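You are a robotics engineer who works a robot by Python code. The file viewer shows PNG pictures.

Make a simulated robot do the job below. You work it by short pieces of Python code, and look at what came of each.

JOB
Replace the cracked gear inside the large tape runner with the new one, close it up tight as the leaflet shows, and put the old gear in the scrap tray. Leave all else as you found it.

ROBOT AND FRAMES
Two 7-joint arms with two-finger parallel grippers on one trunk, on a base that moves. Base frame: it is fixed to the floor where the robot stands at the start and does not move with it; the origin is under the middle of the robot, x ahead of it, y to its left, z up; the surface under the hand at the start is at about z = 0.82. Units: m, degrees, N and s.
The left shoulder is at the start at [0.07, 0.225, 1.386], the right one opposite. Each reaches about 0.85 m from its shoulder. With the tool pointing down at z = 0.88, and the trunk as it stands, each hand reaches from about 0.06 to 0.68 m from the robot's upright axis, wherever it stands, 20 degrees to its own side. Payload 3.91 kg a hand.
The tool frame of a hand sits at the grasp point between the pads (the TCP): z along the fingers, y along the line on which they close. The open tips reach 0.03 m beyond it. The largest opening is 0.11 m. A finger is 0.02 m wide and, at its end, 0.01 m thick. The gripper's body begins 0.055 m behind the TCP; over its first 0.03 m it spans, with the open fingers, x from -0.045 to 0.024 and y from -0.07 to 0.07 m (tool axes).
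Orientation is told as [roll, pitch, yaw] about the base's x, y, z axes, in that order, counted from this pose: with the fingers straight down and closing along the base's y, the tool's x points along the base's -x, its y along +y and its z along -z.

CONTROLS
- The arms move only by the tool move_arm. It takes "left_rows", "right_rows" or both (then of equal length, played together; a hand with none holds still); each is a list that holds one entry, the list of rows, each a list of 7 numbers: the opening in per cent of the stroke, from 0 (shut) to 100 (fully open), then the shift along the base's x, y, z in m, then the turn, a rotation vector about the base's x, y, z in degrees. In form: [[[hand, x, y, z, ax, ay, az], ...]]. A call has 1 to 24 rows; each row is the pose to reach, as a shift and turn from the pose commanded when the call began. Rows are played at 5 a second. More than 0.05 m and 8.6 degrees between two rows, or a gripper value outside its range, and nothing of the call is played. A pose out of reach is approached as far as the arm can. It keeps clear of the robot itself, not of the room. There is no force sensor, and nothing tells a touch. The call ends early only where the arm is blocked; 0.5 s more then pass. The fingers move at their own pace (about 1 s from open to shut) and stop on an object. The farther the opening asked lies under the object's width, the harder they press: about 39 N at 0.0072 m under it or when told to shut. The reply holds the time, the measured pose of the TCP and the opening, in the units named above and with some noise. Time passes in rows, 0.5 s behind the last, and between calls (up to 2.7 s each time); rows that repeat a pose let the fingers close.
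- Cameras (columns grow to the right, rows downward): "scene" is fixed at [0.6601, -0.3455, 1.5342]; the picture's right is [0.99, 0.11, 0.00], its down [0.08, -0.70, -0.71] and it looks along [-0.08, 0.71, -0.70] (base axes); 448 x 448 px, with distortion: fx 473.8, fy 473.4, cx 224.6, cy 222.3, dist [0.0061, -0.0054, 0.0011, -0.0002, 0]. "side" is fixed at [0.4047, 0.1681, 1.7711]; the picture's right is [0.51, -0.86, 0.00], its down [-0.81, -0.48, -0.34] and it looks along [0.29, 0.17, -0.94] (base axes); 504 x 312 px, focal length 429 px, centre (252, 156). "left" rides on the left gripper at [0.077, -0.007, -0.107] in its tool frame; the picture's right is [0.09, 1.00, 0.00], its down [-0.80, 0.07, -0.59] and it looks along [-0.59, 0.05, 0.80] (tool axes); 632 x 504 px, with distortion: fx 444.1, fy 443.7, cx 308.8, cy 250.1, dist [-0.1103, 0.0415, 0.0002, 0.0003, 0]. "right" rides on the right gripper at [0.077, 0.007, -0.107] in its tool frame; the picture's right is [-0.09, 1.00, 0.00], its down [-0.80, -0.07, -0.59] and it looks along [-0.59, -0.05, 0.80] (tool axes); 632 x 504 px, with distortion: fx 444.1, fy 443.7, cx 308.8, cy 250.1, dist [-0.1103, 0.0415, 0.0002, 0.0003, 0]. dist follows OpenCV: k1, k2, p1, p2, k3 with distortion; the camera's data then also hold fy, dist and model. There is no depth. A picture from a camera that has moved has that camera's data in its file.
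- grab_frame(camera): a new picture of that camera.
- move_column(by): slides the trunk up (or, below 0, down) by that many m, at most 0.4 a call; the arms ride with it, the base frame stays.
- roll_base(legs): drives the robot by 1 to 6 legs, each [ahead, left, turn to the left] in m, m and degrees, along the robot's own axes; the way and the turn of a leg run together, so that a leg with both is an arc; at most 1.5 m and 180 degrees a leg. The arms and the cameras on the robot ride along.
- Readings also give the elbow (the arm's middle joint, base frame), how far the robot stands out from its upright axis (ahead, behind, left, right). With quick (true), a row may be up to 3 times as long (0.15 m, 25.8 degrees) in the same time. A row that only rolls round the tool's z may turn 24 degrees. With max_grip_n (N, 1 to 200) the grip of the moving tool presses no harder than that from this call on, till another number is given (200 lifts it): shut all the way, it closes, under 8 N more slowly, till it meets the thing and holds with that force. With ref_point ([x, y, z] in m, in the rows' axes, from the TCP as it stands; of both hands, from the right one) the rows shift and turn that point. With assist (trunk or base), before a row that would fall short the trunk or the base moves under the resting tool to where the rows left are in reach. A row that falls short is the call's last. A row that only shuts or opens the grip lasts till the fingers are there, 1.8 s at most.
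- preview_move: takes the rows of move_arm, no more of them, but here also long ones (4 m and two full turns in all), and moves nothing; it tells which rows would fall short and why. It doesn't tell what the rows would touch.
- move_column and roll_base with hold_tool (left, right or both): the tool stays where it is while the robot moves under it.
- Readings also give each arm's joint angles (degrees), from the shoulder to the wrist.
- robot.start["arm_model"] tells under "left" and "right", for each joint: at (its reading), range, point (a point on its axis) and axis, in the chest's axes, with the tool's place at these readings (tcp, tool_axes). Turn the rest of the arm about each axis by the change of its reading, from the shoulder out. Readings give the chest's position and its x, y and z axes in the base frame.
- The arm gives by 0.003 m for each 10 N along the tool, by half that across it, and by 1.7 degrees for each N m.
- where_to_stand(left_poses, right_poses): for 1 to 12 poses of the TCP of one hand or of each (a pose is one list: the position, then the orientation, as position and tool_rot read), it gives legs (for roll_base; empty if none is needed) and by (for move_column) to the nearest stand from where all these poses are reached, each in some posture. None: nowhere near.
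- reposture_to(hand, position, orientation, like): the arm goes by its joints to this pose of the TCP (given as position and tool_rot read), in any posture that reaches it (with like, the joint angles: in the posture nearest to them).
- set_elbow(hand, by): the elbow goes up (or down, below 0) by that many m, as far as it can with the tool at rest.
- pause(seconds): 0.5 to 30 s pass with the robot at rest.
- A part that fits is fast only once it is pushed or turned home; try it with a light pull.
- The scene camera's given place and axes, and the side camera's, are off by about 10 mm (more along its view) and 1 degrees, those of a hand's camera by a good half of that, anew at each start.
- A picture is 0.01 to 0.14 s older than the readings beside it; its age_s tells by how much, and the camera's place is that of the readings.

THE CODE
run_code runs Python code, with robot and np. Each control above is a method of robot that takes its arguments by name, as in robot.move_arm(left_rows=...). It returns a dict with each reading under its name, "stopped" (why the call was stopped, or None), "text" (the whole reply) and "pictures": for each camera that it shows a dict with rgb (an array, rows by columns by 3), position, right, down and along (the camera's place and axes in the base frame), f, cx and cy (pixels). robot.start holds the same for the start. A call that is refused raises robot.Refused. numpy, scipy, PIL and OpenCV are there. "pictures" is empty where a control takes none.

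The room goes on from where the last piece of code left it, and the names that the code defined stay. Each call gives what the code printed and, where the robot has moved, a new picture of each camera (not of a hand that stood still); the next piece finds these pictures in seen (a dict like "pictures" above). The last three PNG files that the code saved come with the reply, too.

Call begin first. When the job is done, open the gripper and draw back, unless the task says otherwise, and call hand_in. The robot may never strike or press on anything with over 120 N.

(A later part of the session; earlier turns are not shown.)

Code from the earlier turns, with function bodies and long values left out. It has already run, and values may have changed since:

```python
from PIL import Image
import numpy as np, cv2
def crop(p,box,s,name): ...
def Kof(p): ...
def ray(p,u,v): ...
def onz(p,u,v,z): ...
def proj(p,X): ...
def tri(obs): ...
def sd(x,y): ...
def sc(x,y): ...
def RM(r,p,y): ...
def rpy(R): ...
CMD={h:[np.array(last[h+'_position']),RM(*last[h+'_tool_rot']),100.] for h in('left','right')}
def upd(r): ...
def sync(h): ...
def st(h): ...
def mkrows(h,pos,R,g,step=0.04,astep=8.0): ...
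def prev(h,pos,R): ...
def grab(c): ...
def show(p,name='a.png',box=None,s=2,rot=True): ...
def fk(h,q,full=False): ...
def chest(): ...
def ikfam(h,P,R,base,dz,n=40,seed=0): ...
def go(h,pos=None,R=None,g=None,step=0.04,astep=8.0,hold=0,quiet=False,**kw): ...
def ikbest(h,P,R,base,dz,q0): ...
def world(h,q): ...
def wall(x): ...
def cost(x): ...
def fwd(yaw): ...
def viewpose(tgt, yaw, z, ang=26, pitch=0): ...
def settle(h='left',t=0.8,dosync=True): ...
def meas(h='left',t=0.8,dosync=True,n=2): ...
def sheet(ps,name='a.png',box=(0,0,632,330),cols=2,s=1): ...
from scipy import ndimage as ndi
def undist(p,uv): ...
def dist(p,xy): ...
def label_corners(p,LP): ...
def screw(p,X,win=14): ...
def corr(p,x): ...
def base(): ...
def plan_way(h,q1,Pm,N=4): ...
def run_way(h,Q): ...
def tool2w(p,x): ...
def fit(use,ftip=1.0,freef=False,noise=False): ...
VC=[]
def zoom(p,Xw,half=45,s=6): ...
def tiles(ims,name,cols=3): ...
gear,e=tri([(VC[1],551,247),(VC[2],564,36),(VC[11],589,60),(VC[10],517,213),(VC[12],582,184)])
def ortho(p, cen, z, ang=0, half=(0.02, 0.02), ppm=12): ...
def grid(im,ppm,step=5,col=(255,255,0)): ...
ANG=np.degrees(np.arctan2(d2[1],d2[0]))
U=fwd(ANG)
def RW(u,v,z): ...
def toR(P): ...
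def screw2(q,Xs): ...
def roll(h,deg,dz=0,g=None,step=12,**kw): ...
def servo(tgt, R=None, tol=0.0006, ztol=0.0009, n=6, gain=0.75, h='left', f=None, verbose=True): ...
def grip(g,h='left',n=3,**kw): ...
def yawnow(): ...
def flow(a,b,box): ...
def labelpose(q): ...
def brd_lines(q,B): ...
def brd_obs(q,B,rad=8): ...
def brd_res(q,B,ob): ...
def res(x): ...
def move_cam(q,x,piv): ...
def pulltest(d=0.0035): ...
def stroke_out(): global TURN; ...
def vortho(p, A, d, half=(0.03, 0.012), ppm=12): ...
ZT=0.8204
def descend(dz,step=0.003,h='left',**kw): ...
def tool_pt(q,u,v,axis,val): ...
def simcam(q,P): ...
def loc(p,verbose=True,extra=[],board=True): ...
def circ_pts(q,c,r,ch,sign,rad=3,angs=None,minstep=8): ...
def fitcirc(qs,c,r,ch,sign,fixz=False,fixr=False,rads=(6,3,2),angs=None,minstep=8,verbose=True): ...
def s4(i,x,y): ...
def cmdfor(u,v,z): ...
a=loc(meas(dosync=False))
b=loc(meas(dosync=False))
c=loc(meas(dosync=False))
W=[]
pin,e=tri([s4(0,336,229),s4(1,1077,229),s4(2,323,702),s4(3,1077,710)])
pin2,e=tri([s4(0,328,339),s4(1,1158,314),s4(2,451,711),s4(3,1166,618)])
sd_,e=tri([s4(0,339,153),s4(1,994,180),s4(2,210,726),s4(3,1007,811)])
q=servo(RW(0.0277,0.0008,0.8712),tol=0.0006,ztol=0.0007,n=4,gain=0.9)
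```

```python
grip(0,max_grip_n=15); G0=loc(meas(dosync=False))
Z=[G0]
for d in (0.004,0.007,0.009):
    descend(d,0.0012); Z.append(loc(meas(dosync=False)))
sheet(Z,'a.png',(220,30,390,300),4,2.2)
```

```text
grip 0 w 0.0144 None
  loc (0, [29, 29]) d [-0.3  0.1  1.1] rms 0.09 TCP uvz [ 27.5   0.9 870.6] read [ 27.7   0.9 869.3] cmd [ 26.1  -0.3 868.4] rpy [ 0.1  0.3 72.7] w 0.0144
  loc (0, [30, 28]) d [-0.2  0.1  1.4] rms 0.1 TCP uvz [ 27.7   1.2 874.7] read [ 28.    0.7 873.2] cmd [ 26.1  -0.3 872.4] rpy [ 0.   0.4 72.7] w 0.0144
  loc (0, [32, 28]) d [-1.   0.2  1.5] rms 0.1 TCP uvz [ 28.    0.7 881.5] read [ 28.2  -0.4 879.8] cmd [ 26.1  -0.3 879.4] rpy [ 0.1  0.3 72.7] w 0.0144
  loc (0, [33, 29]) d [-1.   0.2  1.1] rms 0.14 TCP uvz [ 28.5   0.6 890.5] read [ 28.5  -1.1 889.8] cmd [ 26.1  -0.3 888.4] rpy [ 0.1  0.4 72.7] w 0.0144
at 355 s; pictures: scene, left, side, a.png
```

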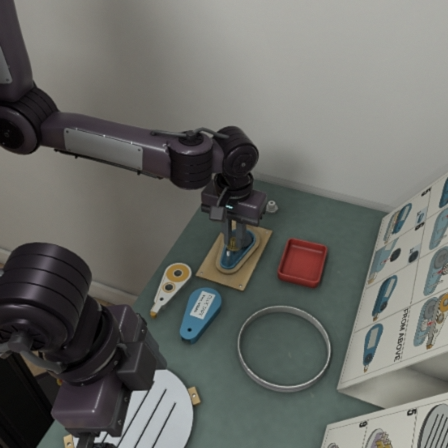

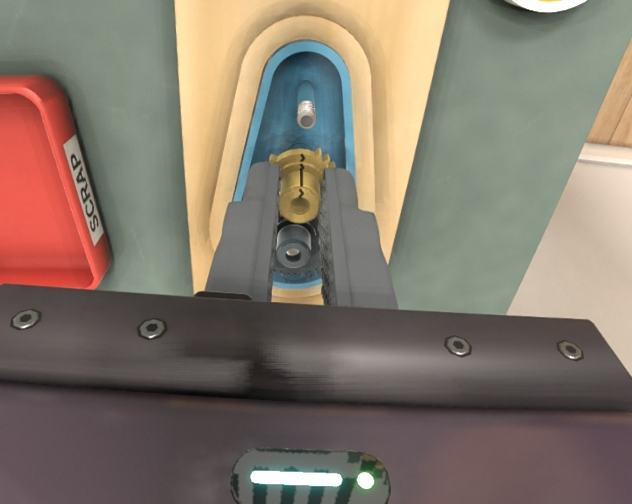

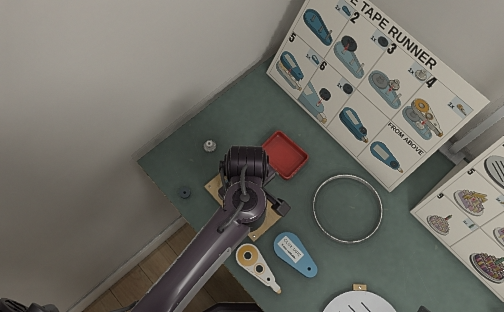

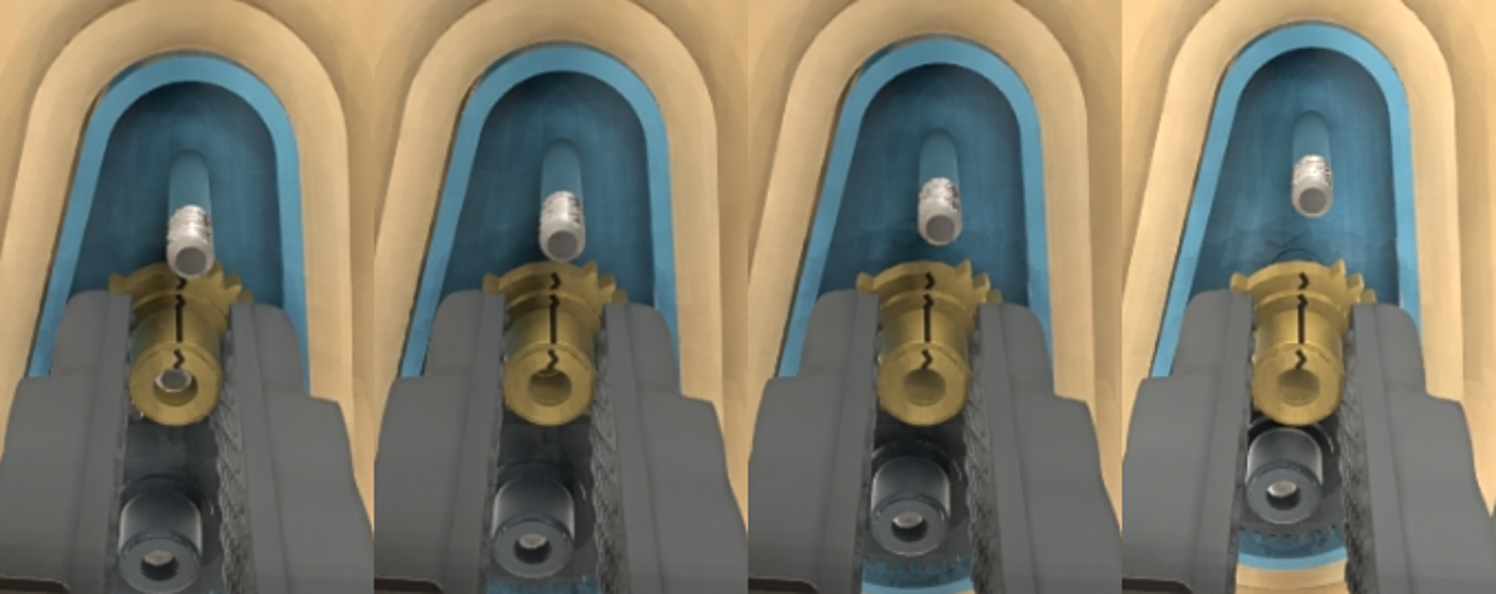

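```python
descend(0.03,0.005)
go('left',cmdfor(0.048,-0.136,0.915),quiet=True,step=0.02); q=loc(meas(dosync=False))
Image.fromarray(np.hstack([grid(ortho(q,RW(0.048,-0.136,0),0.84,ANG,(0.06,0.05),6),6,10),grid(ortho(VC[3],RW(0.048,-0.136,0),0.84,ANG,(0.06,0.05),6),6,10)])).save('a.png')
```

```text
loc (0, [24, 6]) d [-2.6  0.2  1.3] rms 0.74 TCP uvz [  46.6 -134.3  915.7] read [  46.8 -136.9  914.1] cmd [  46.7 -136.4  913.3] rpy [ 0.1  0.3 72.7] w 0.0144
at 360 s; pictures: scene, left, side, a.png
```

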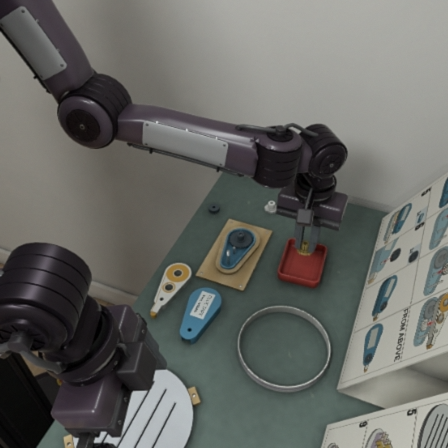

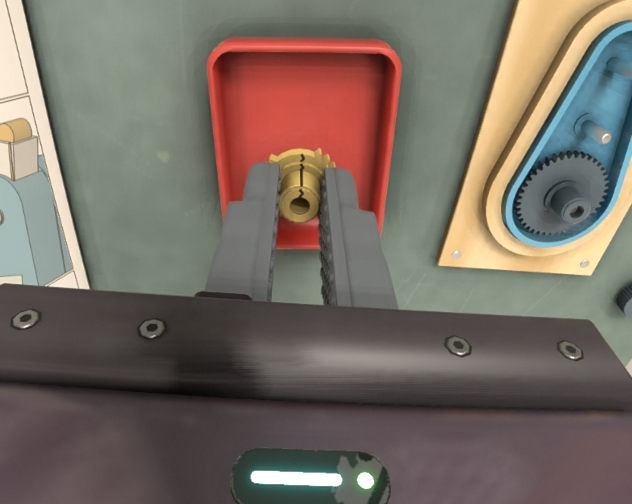

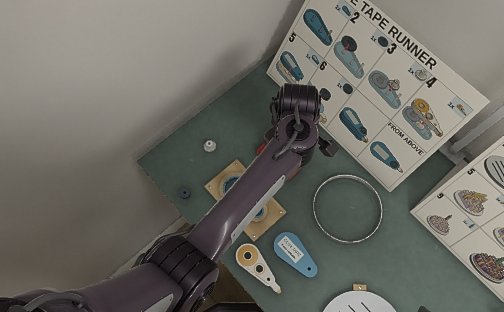

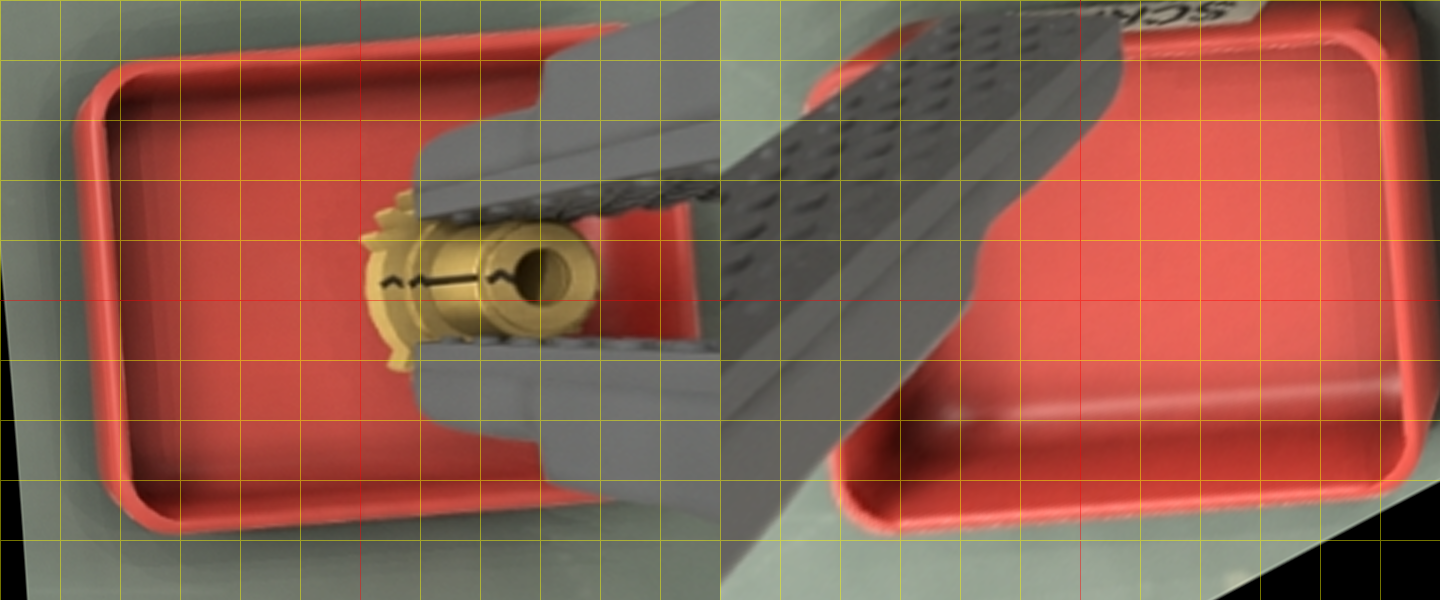

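```python
go('left',cmdfor(0.054,-0.131,0.875),quiet=True,step=0.01); q=loc(meas(dosync=False),board=False)
descend(0.8638-q['T'][2],0.003); a=loc(meas(dosync=False),board=False)
grip(25); b=loc(meas(dosync=False),board=False); print(flow(a,b,(280,140,322,230)))
descend(0.06,0.012); c=loc(meas(dosync=False),board=False)
W=[]
for yaw,z in [(ANG,0.905),(-18,0.905)]:
    P,R=viewpose(RW(0.04,0,0.835),yaw,z,18); go('left',P,R,g=100,quiet=True); W.append(loc(meas(dosync=False)))
sheet([b,c]+W,'a.png',(60,0,560,310),2,1.5)
```

```text
loc (0, []) d [0. 0. 0.] rms 0 TCP uvz [  54.5 -131.7  875.5] read [  54.5 -132.5  875.7] cmd [  52.7 -131.4  873.3] rpy [ 0.   0.3 72.7] w 0.0144
  loc (0, []) d [0. 0. 0.] rms 0 TCP uvz [  55.9 -131.4  864.1] read [  56.6 -131.5  864.2] cmd [  52.7 -131.4  861.6] rpy [ 0.1  0.3 72.7] w 0.0144
  grip 25 w 0.0272 None
  loc (0, []) d [0. 0. 0.] rms 0 TCP uvz [  55.6 -131.7  864.3] read [  56.3 -131.9  864.3] cmd [  52.7 -131.4  861.6] rpy [ 0.2  0.4 72.7] w 0.0272
[-0.89  0.3 ]
  loc (0, []) d [0. 0. 0.] rms 0 TCP uvz [  54.3 -131.8  923. ] read [  55.1 -132.2  922.6] cmd [  52.7 -131.4  921.6] rpy [ 0.2  0.3 72.7] w 0.0272
  loc (2, [24, 26, 28]) d [-1.5 -0.4  0.6] rms 0.23 TCP uvz [ 59.   10.6 908.8] read [ 60.3   9.2 908.2] cmd [ 59.5   7.  905. ] rpy [ 0.1  0.5 72.6] w 0.1102
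  loc (2, [18, 15, 35]) d [-0.9  0.7  0.3] rms 0.19 TCP uvz [ 47.2 -18.8 907. ] read [ 47.8 -20.1 906.4] cmd [ 46.7 -19.6 905. ] rpy [ -0.    0.5 -17.7] w 0.1102
at 375 s; pictures: scene, left, side, a.png
```

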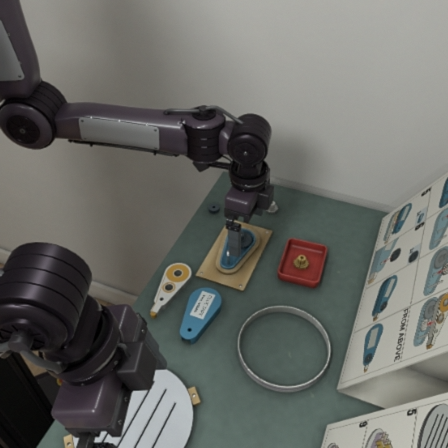

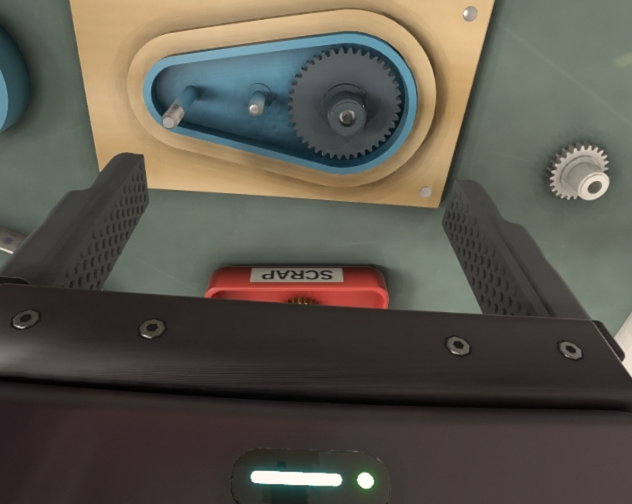

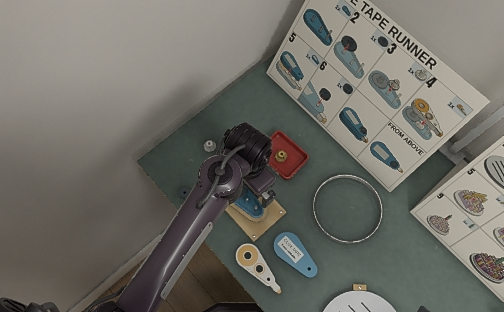

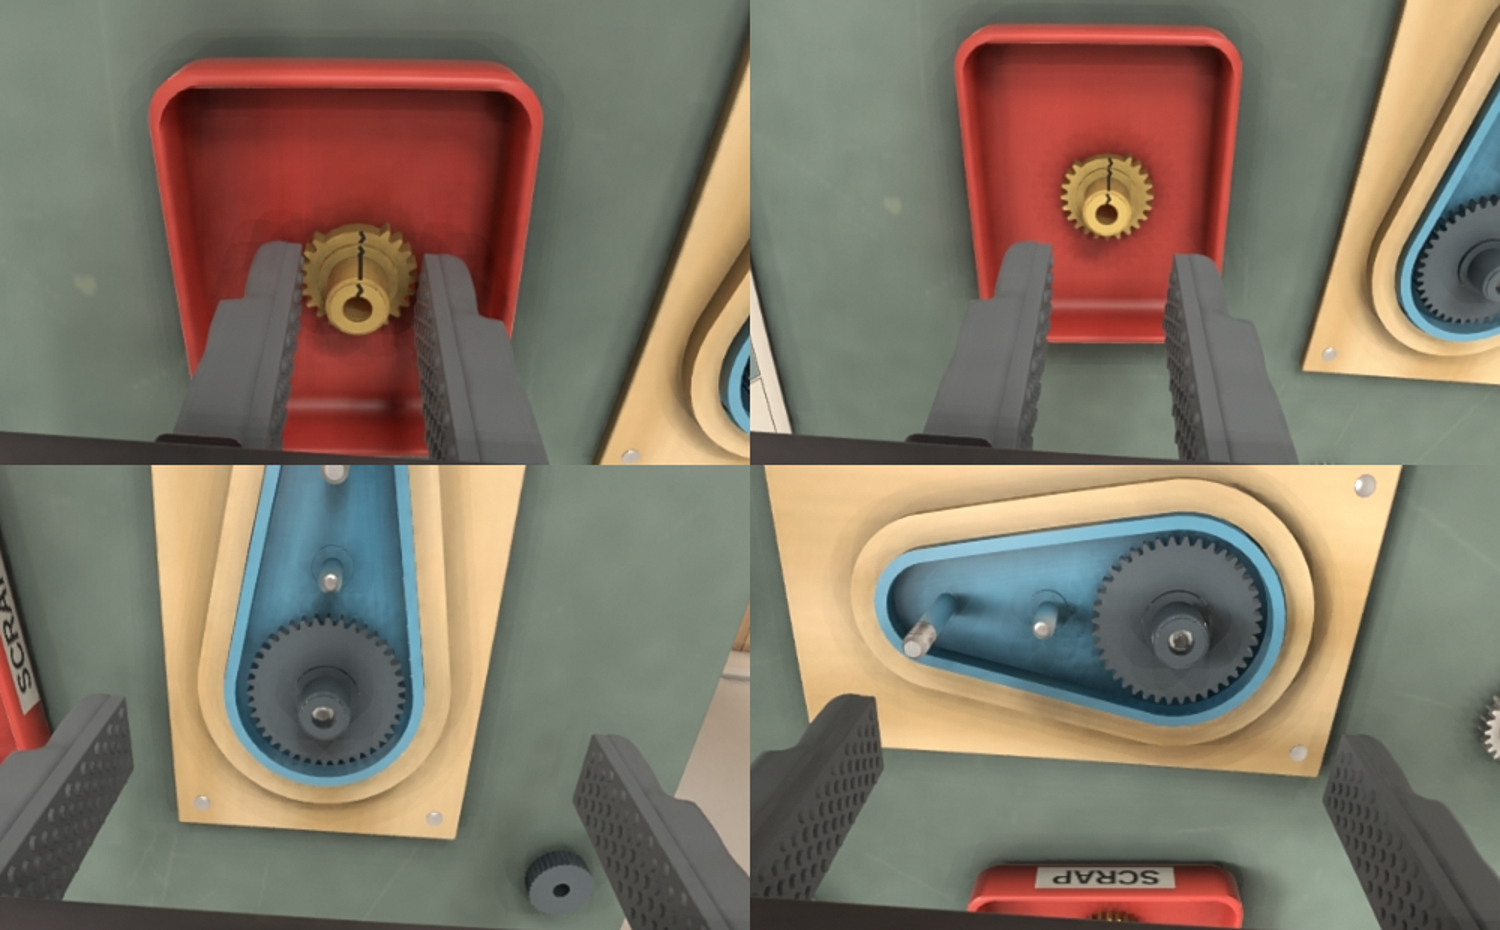

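```python
WE=W
P,R=viewpose(gear,-18,0.90,22); go('left',P,R,quiet=True); N1=loc(meas(dosync=False))
P,R=viewpose(gear,30,0.90,22); go('left',P,R,quiet=True); N2=loc(meas(dosync=False))
NG=fitcirc([N1,N2,WE[1],VC[2],VC[12]],np.array([0.6736,0.4323,0.8390]),0.0033,(1,1,1),1,rads=(4,2,2))
tiles([grid(ortho(WE[i],RW(0.045,0.001,0),0.8335,ANG,(0.024,0.018),14),14) for i in (0,1)]+[grid(ortho(q,NG[:3],0.8235,ANG,(0.024,0.018),14),14) for q in (N1,N2)],'a.png',2)
tiles([grid(ortho(WE[i],RW(0.028,0.0006,0),0.8467,ANG,(0.008,0.008),30),30,1) for i in (0,1)],'b.png',2)
def phase(q,c,z,r,N,a0=0,a1=360,ch=(1,1,1)):
    an=np.arange(a0,a1,0.5);Pw=np.array([c[0],c[1],z])+np.array([fwd(ANG+a)*r for a in an]);uv=proj(q,Pw)
    v=ndi.map_coordinates(q['rgb'].astype(np.float32)@np.array(ch,np.float32),[uv[:,1],uv[:,0]],order=1);v=v-ndi.uniform_filter1d(v,40)
    out=[]
    for n in np.atleast_1d(N):
        f=(v*np.exp(1j*n*np.radians(an))).mean();out.append((int(n),round(float(abs(f)),1),round(float(np.degrees(np.angle(f))/n),2)))
    return out
print(phase(N1,NG,0.8235,0.0133,range(22,28)),phase(N2,NG,0.8235,0.0133,range(22,28)))
for q in WE: print(phase(q,RW(0.0643,0.0007,0),0.8335,0.0232,range(37,44),ch=(1,0,-1)))
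```

```text
loc (0, [10]) d [-0.  0. -0.] rms 0.19 TCP uvz [195.1 -32.5 901.4] read [194.8 -32.9 901.8] cmd [193.5 -33.  900. ] rpy [  0.    0.4 -17.6] w 0.1102
  loc (0, []) d [0. 0. 0.] rms 0 TCP uvz [199.9 -25.3 900.5] read [200.1 -25.6 899.7] cmd [197.8 -25.  900. ] rpy [-0.   0.3 30. ] w 0.1102
  circle uvz [186.22 -23.74 838.82] dia 6.64 mad 0.126 223
[(22, 61.1, 2.94), (23, 51.1, -6.51), (24, 23.0, -4.25), (25, 31.7, 0.6), (26, 9.0, 2.7), (27, 9.0, 5.44)] [(22, 15.0, -2.57), (23, 33.4, 2.73), (24, 4.5, 2.94), (25, 19.4, -6.46), (26, 5.5, 6.61), (27, 13.7, -0.75)]
[(37, 0.1, 3.48), (38, 0.8, -2.89), (39, 0.8, 1.77), (40, 2.3, 1.58), (41, 0.4, -0.86), (42, 0.8, 1.37), (43, 0.9, -2.87)]
[(37, 0.4, 1.84), (38, 0.5, 1.66), (39, 0.4, 4.19), (40, 2.6, 1.3), (41, 0.9, -2.39), (42, 0.4, -2.35), (43, 0.4, 3.15)]
at 380 s; pictures: scene, left, side, a.png, b.png
```

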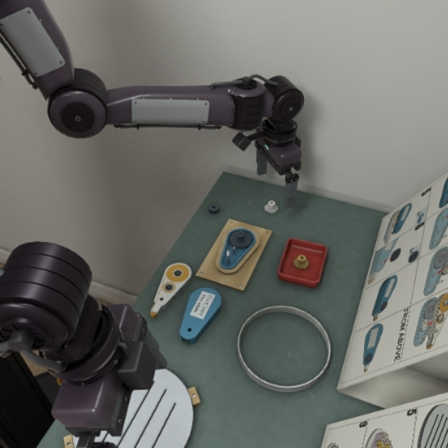

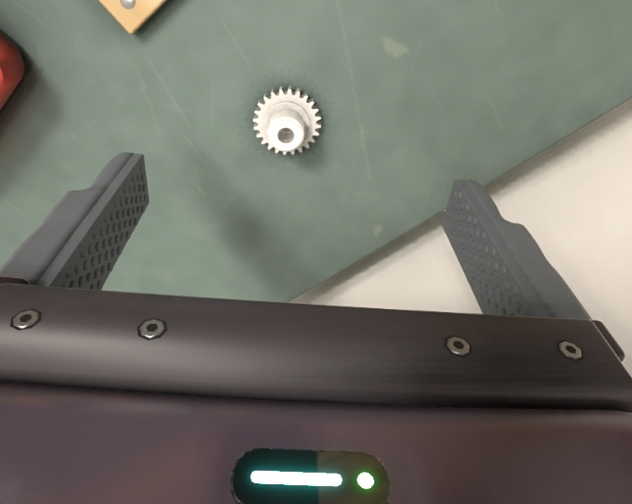

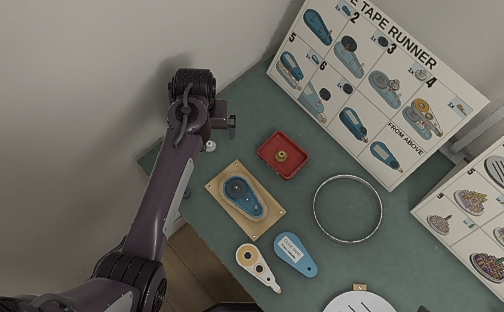

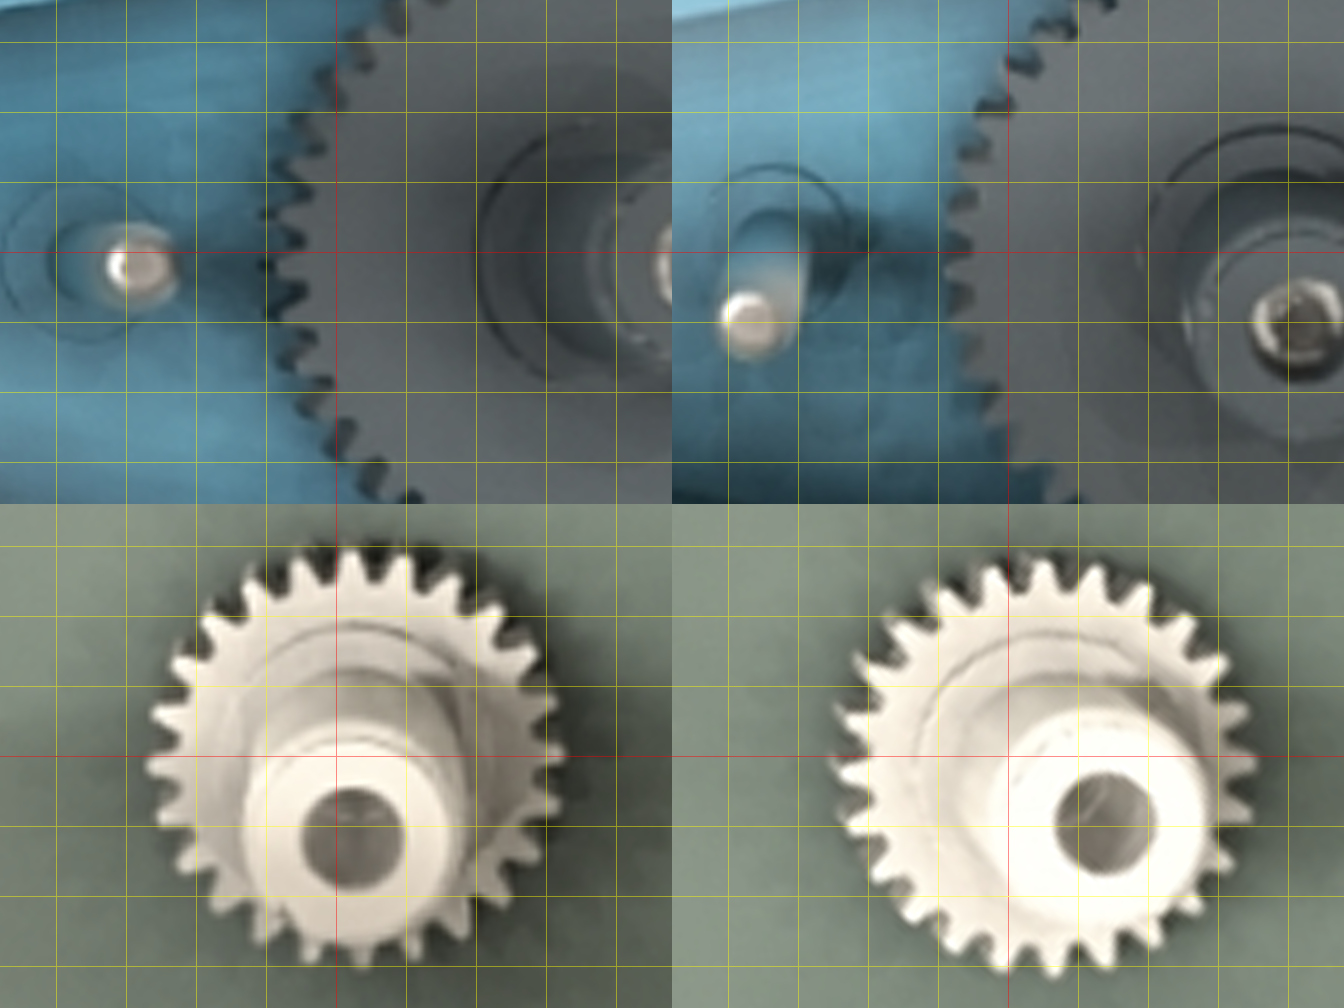

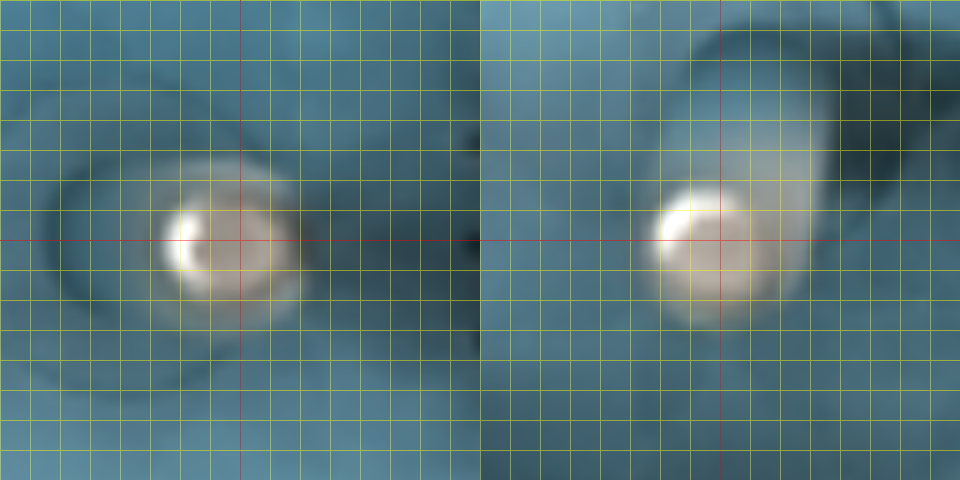

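```python
print('wall',[(toR(onz(N2,u,v,ZT))*1000).round(0) for u,v in [(330,283),(620,106)]])
def hubtool(q,guess,r=0.0033,ch=(1,1,1)):
    return fitcirc([q],guess,r,ch,1,fixz=True,rads=(5,3,2),verbose=False)
go('left',cmdfor(0.1868,-0.024,0.895),RM(0,0,ANG-4.2),g=32,quiet=True); q=loc(meas(dosync=False))
c=hubtool(q,onz(q,*proj(q,NG[:3])[0],NG[2])); print(toR(c[:3])*1000,c[3]*2000)
go('left',CMD['left'][0]+np.r_[c[:2]-q['T'][:2],-0.025],quiet=True,step=0.008); q=loc(meas(dosync=False))
c=hubtool(q,c[:3]); print(toR(c[:3])*1000,c[3]*2000, q['R'].T@(c[:3]-q['T'])*1000)
show(q,'a.png',(200,100,400,260),5,rot=False)
```

```text
wall [array([276., -64., 820.]), array([273., 100., 820.])]
  loc (0, []) d [0. 0. 0.] rms 0 TCP uvz [187.6 -24.3 893.8] read [188.2 -25.1 893.8] cmd [185.5 -24.4 893.3] rpy [ 0.2  0.4 68.8] w 0.0658
[185.8517 -24.9066 838.8168] 8.348962203023083
  loc (0, []) d [0. 0. 0.] rms 0 TCP uvz [185.  -25.1 868.8] read [185.3 -25.  868.8] cmd [183.7 -25.  868.3] rpy [-0.1  0.4 68.7] w 0.0348
[188.1385 -24.859  838.8168] 6.769184972405927 [-3.2794  0.565  29.9967]
at 386 s; pictures: scene, left, side, a.png
```

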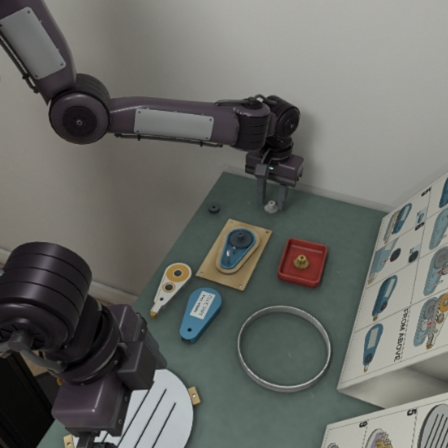

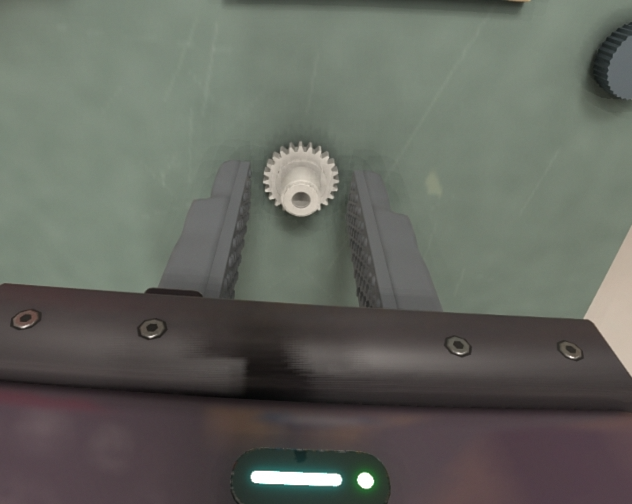

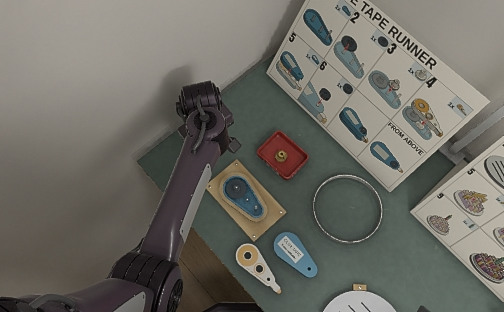

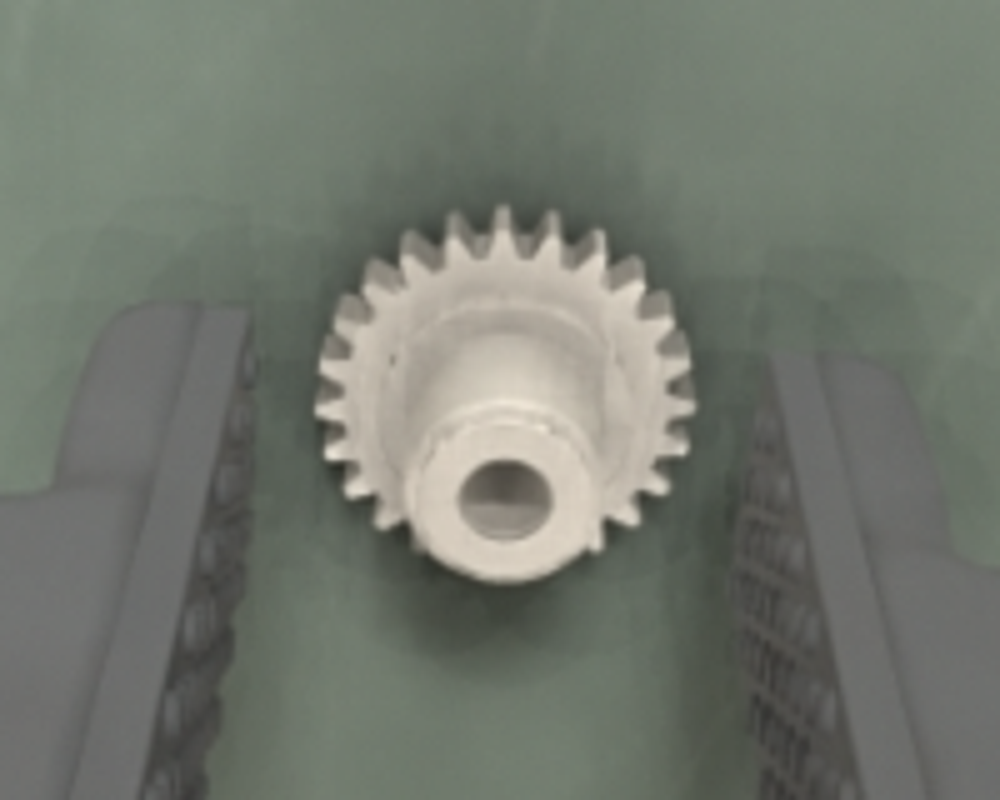

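```python
go('left',CMD['left'][0]+np.r_[(c[:2]-q['T'][:2])*0.9,-0.008],quiet=True,step=0.003); q=loc(meas(dosync=False))
c=hubtool(q,onz(q,299.5,202,NG[2])); print(toR(c[:3])*1000,c[3]*2000, q['R'].T@(c[:3]-q['T'])*1000)
grip(0,max_grip_n=15); G1=loc(meas(dosync=False))
sheet([q,G1,G0],'a.png',(240,120,360,240),3,4)
```

```text
loc (0, []) d [0. 0. 0.] rms 0 TCP uvz [186.8 -24.7 860.7] read [187.3 -24.6 861.4] cmd [186.5 -24.7 860.3] rpy [ 0.1  0.3 68.8] w 0.0348
[187.5185 -24.1783 838.8168] 6.742432064823883 [-0.7726  0.5683 21.8959]
  grip 0 w 0.0134 None
  loc (0, []) d [0. 0. 0.] rms 0 TCP uvz [187.1 -24.3 861.4] read [187.4 -24.6 861.7] cmd [186.5 -24.7 860.3] rpy [-0.1  0.2 68.9] w 0.0134
at 390 s; pictures: scene, left, side, a.png
```

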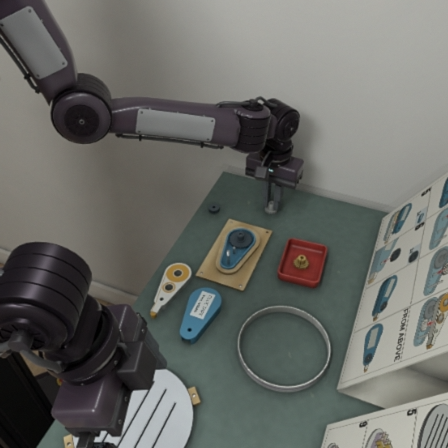

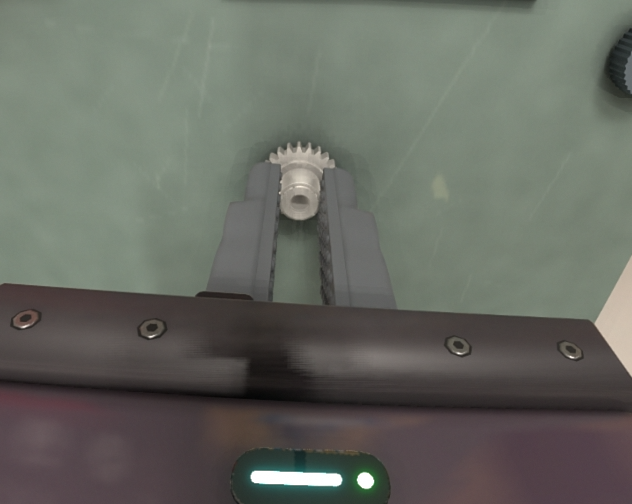

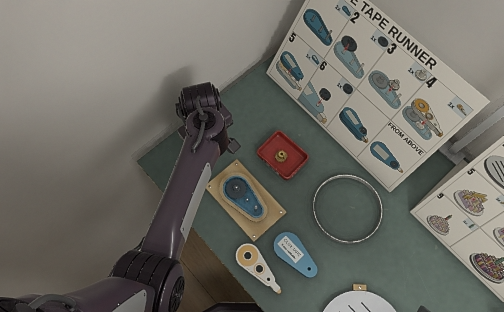

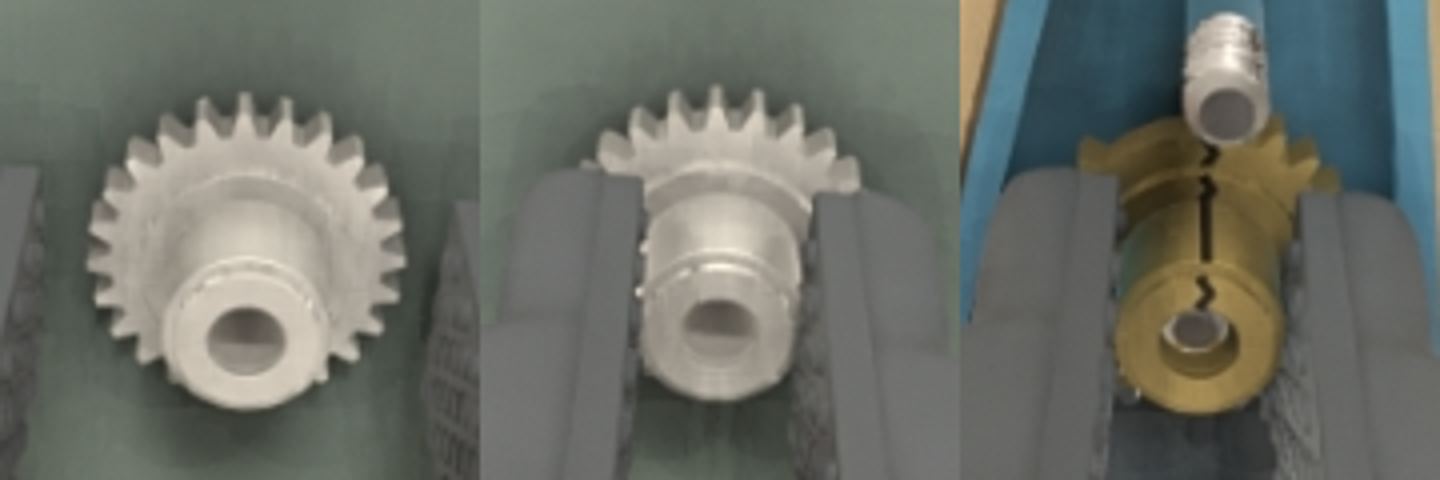

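```python
descend(0.05,0.01)
go('left',cmdfor(0.0279,0.0003,0.91),RM(0,0,ANG),quiet=True,step=0.025); q=loc(meas(dosync=False))
def intool(q,Xw): return q['R'].T@(np.array(Xw)-q['T'])
zt=q['T'][2]-0.0224
c=fitcirc([q],onz(q,300,203.7,zt),0.0033,(1,1,1),1,fixz=True,rads=(2,2),minstep=5); GT=intool(q,c[:3]); print('hole in tool',GT*1000)
c0=fitcirc([G0],onz(G0,300,205,0.8493),0.0033,(1,1,1),1,fixz=True,rads=(2,2),minstep=5); print('old hole in tool',intool(G0,c0[:3])*1000)
gb=q['T']+q['R']@(GT+[0,0,0.0158])
print(phase(q,gb,gb[2],0.0138,[24],135,225))
im=ortho(q,gb,gb[2],ANG,(0.02,0.02),22)
for a in np.arange(5.9,365,15): 
    cv2.circle(im,(int(440+14.9*22*np.cos(np.radians(a))),int(440-14.9*22*np.sin(np.radians(a)))),3,(255,0,0),-1)
Image.fromarray(im).save('a.png')
```

```text
loc (0, [8, 34, 28]) d [-0.2  0.6  0.2] rms 0.12 TCP uvz [ 27.3   1.1 911.8] read [ 26.    1.5 911.5] cmd [ 26.6  -0.1 908.3] rpy [-0.   0.2 72.5] w 0.0134
  circle uvz [ 27.08   0.95 889.45] dia 6.0 mad 0.078 50
hole in tool [ 0.0986 -0.1362 22.4007]
  circle uvz [ 28.15   0.88 849.3 ] dia 6.89 mad 0.045 50
old hole in tool [-0.7596 -0.0239 21.3062]
[(24, 69.7, 6.23)]
at 394 s; pictures: scene, left, side, a.png
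```

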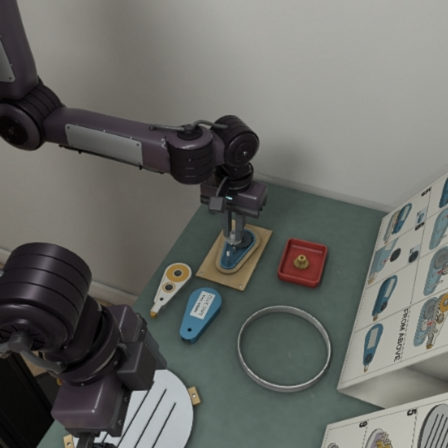

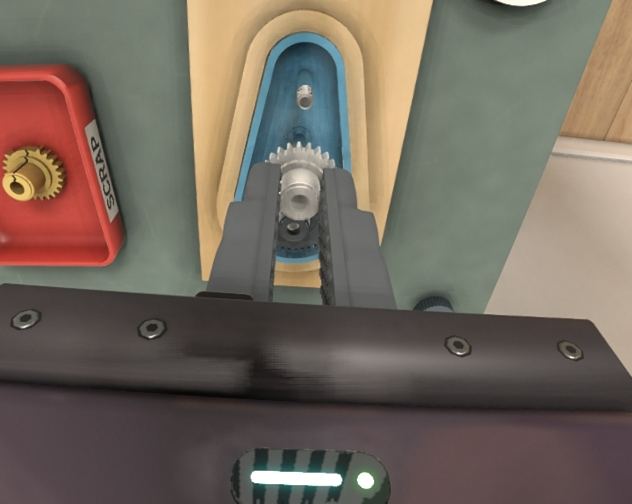

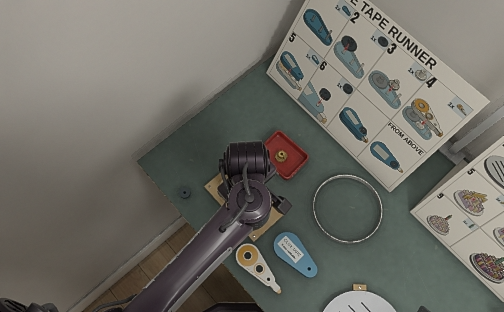

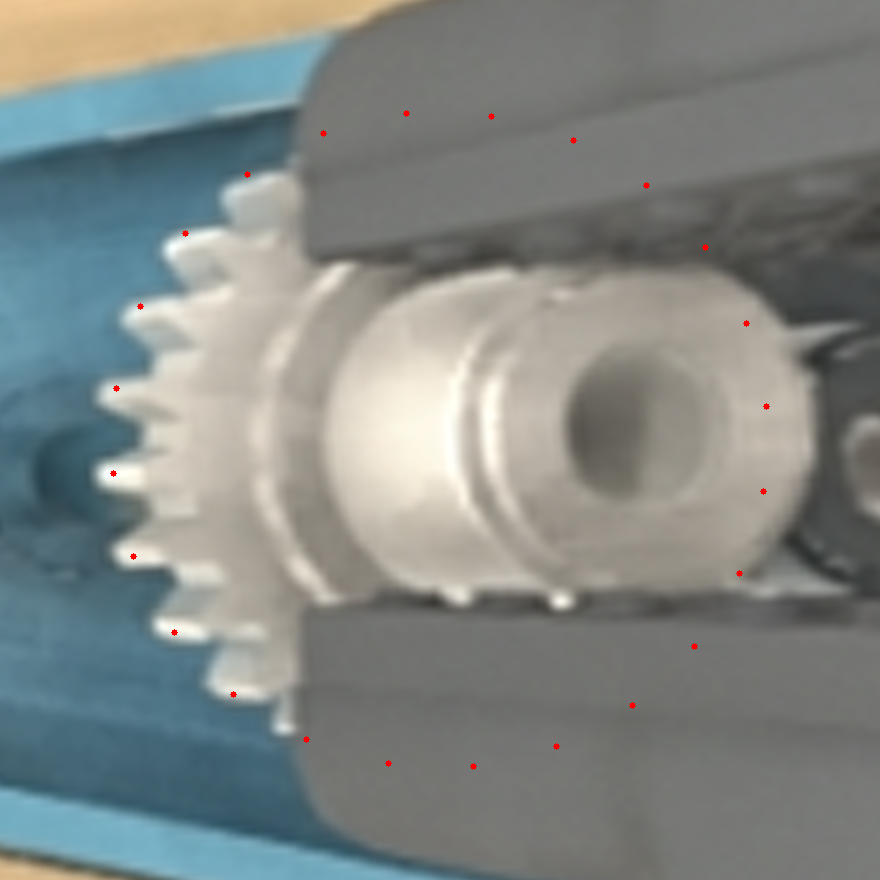

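```python
fG=lambda q:q['T']+q['R']@(GT+[0,0,0.0184])
descend(-0.018,0.006)
q=servo(RW(0.0279,0.0004,0.8505),tol=0.0004,ztol=0.001,n=5,gain=0.8,f=fG)
Z=[q]
for d in (-0.005,-0.005):
    descend(d,0.001); Z.append(loc(meas(dosync=False,t=0.5))); print((toR(fG(Z[-1]))*1000).round(1),flow(Z[0],Z[-1],(278,140,322,225)))
sheet(Z,'a.png',(230,30,380,290),3,3)
```

```text
servo it 4 n (0, [33, 29]) err uvz [ 0.37 -0.05 -0.07] TCP [ 28.6   0.5 891.2] cmd [ 28.6   0.2 889.4] [ 0.   0.3 72.5] w 0.0134
  loc (0, [33, 28]) d [ 0.5 -0.1  0.8] rms 0.14 TCP uvz [ 29.4   0.9 889.1] read [ 29.    1.4 888.4] cmd [ 28.6   0.2 884.4] rpy [ 0.   0.2 72.6] w 0.0134
[ 29.1   0.8 848.3] [ 0.49 -0.01]
  loc (0, [32, 29]) d [-1.   0.2  1.3] rms 0.11 TCP uvz [ 29.4   0.7 882.5] read [ 29.7  -0.5 881. ] cmd [ 28.6   0.2 879.4] rpy [ 0.   0.3 72.5] w 0.0131
[ 29.1   0.6 841.7] [0.59 3.2 ]
at 404 s; pictures: scene, left, side, a.png
```

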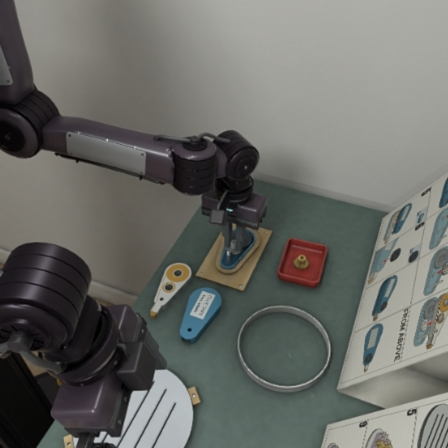

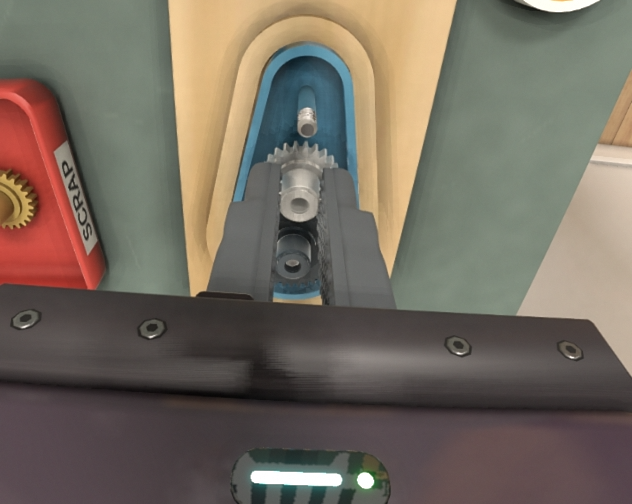

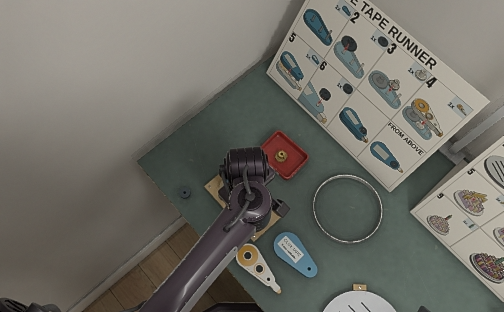

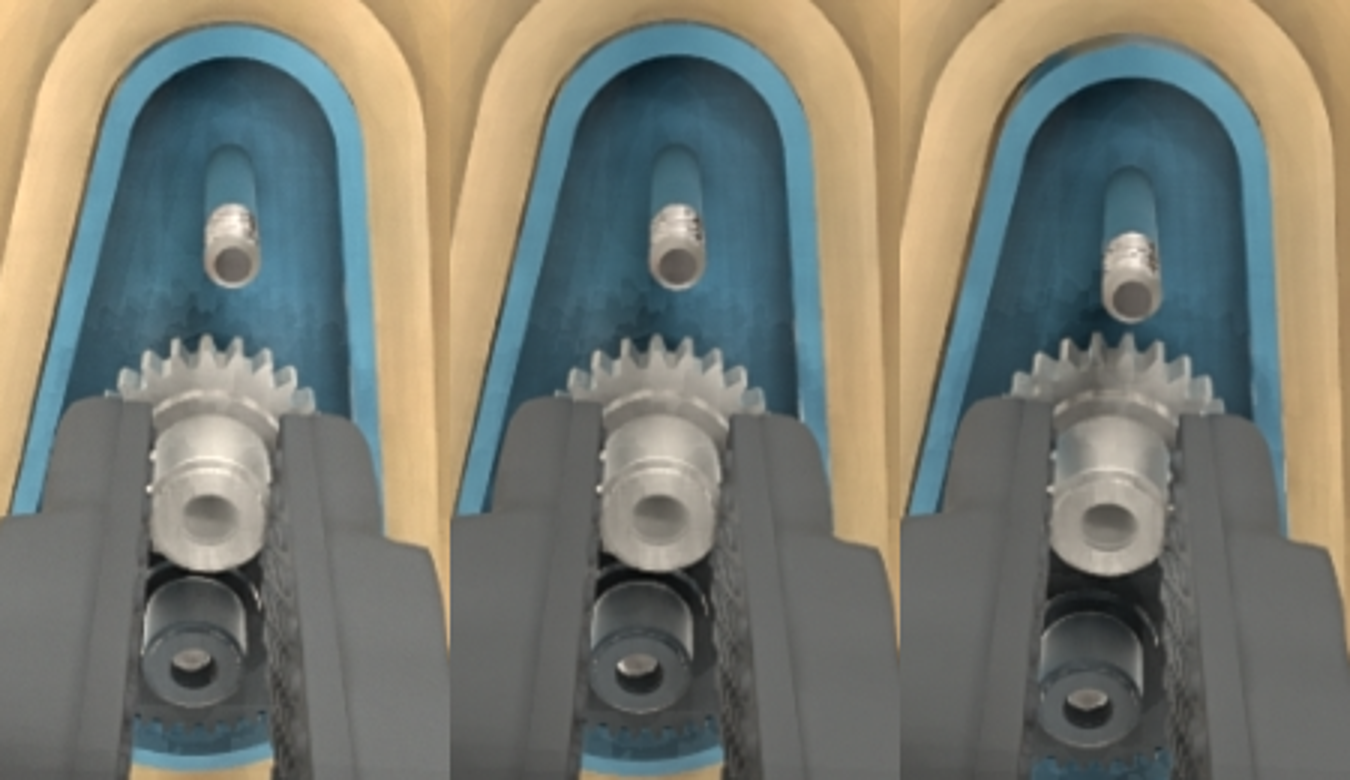

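```python
go('left',CMD['left'][0]-U*0.001,quiet=True); q=loc(meas(dosync=False))
def studpos(q,guess,z=0.8672):
    return fitcirc([q],onz(q,*guess,z),0.002,(1,1,1),1,fixz=True,rads=(2,2),minstep=3)
gb=q['T']+q['R']@(GT+[0.0003,0,0.0158])
print(phase(q,gb,gb[2],0.0138,[24],135,225))
Image.fromarray(np.hstack([grid(ortho(q,gb,gb[2],ANG,(0.02,0.018),18),18),grid(ortho(q,RW(0,0,0),0.8672,ANG,(0.01,0.018),18),18,1)])).save('a.png'); print(toR(gb)*1000)
```

```text
loc (0, [31, 29]) d [-0.9  0.2  1.3] rms 0.1 TCP uvz [ 29.8   0.6 882.4] read [ 30.1  -0.4 881. ] cmd [ 27.6   0.2 879.4] rpy [ 0.1  0.3 72.5] w 0.0131
[(24, 44.3, -3.72)]
[ 29.263    0.5061 844.1901]
at 405 s; pictures: scene, side, a.png
```

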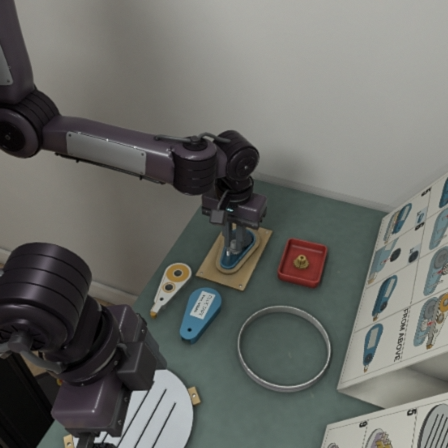

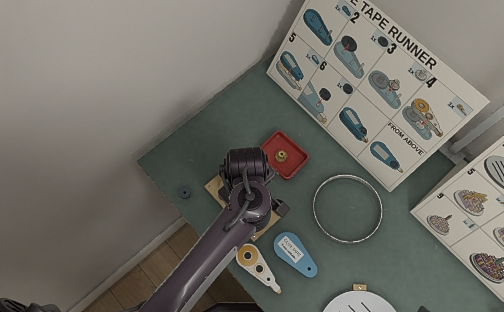

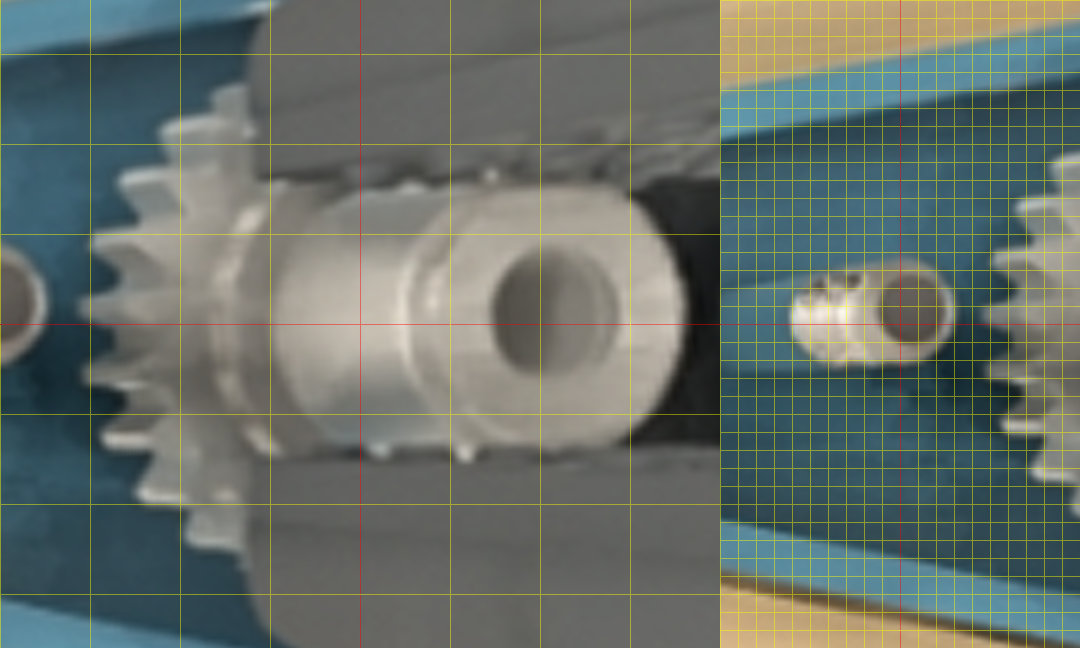

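```python
descend(0.001); roll('left',-5.2,step=2)
grip(0,max_grip_n=4); Z=[loc(meas(dosync=False))]
for d in (-0.003,-0.003):
    descend(d,0.001); q=loc(meas(dosync=False,t=0.5)); Z.append(q)
    gb=q['T']+q['R']@(GT+[0.0003,0,0.0158]); print((toR(fG(q))*1000).round(1),phase(q,gb,gb[2],0.0138,[24],135,225))
sheet(Z,'a.png',(230,30,380,290),3,3)
```

```text
grip 0 w 0.0133 None
  loc (0, [31, 33]) d [-0.7  0.2  1.4] rms 0.13 TCP uvz [ 27.4   0.1 883.5] read [ 27.1  -0.7 882.6] cmd [ 27.6   0.2 880.4] rpy [ 0.3  0.3 67.6] w 0.0134
  loc (0, [31, 33]) d [-0.5  0.1  1.5] rms 0.1 TCP uvz [ 28.1   0.5 880.6] read [ 27.9  -0.5 878.9] cmd [ 27.6   0.2 877.4] rpy [ 0.3  0.2 67.6] w 0.0134
[ 27.9   0.6 839.8] [(24, 45.4, 6.41)]
  loc (0, [31, 32]) d [-1.4  0.3  1.1] rms 0.15 TCP uvz [ 28.5   0.8 877.8] read [ 28.3  -0.9 876.6] cmd [ 27.6   0.2 874.4] rpy [ 0.2  0.2 67.6] w 0.0134
[ 28.2   0.8 837. ] [(24, 39.0, 6.4)]
at 411 s; pictures: scene, left, side, a.png
```

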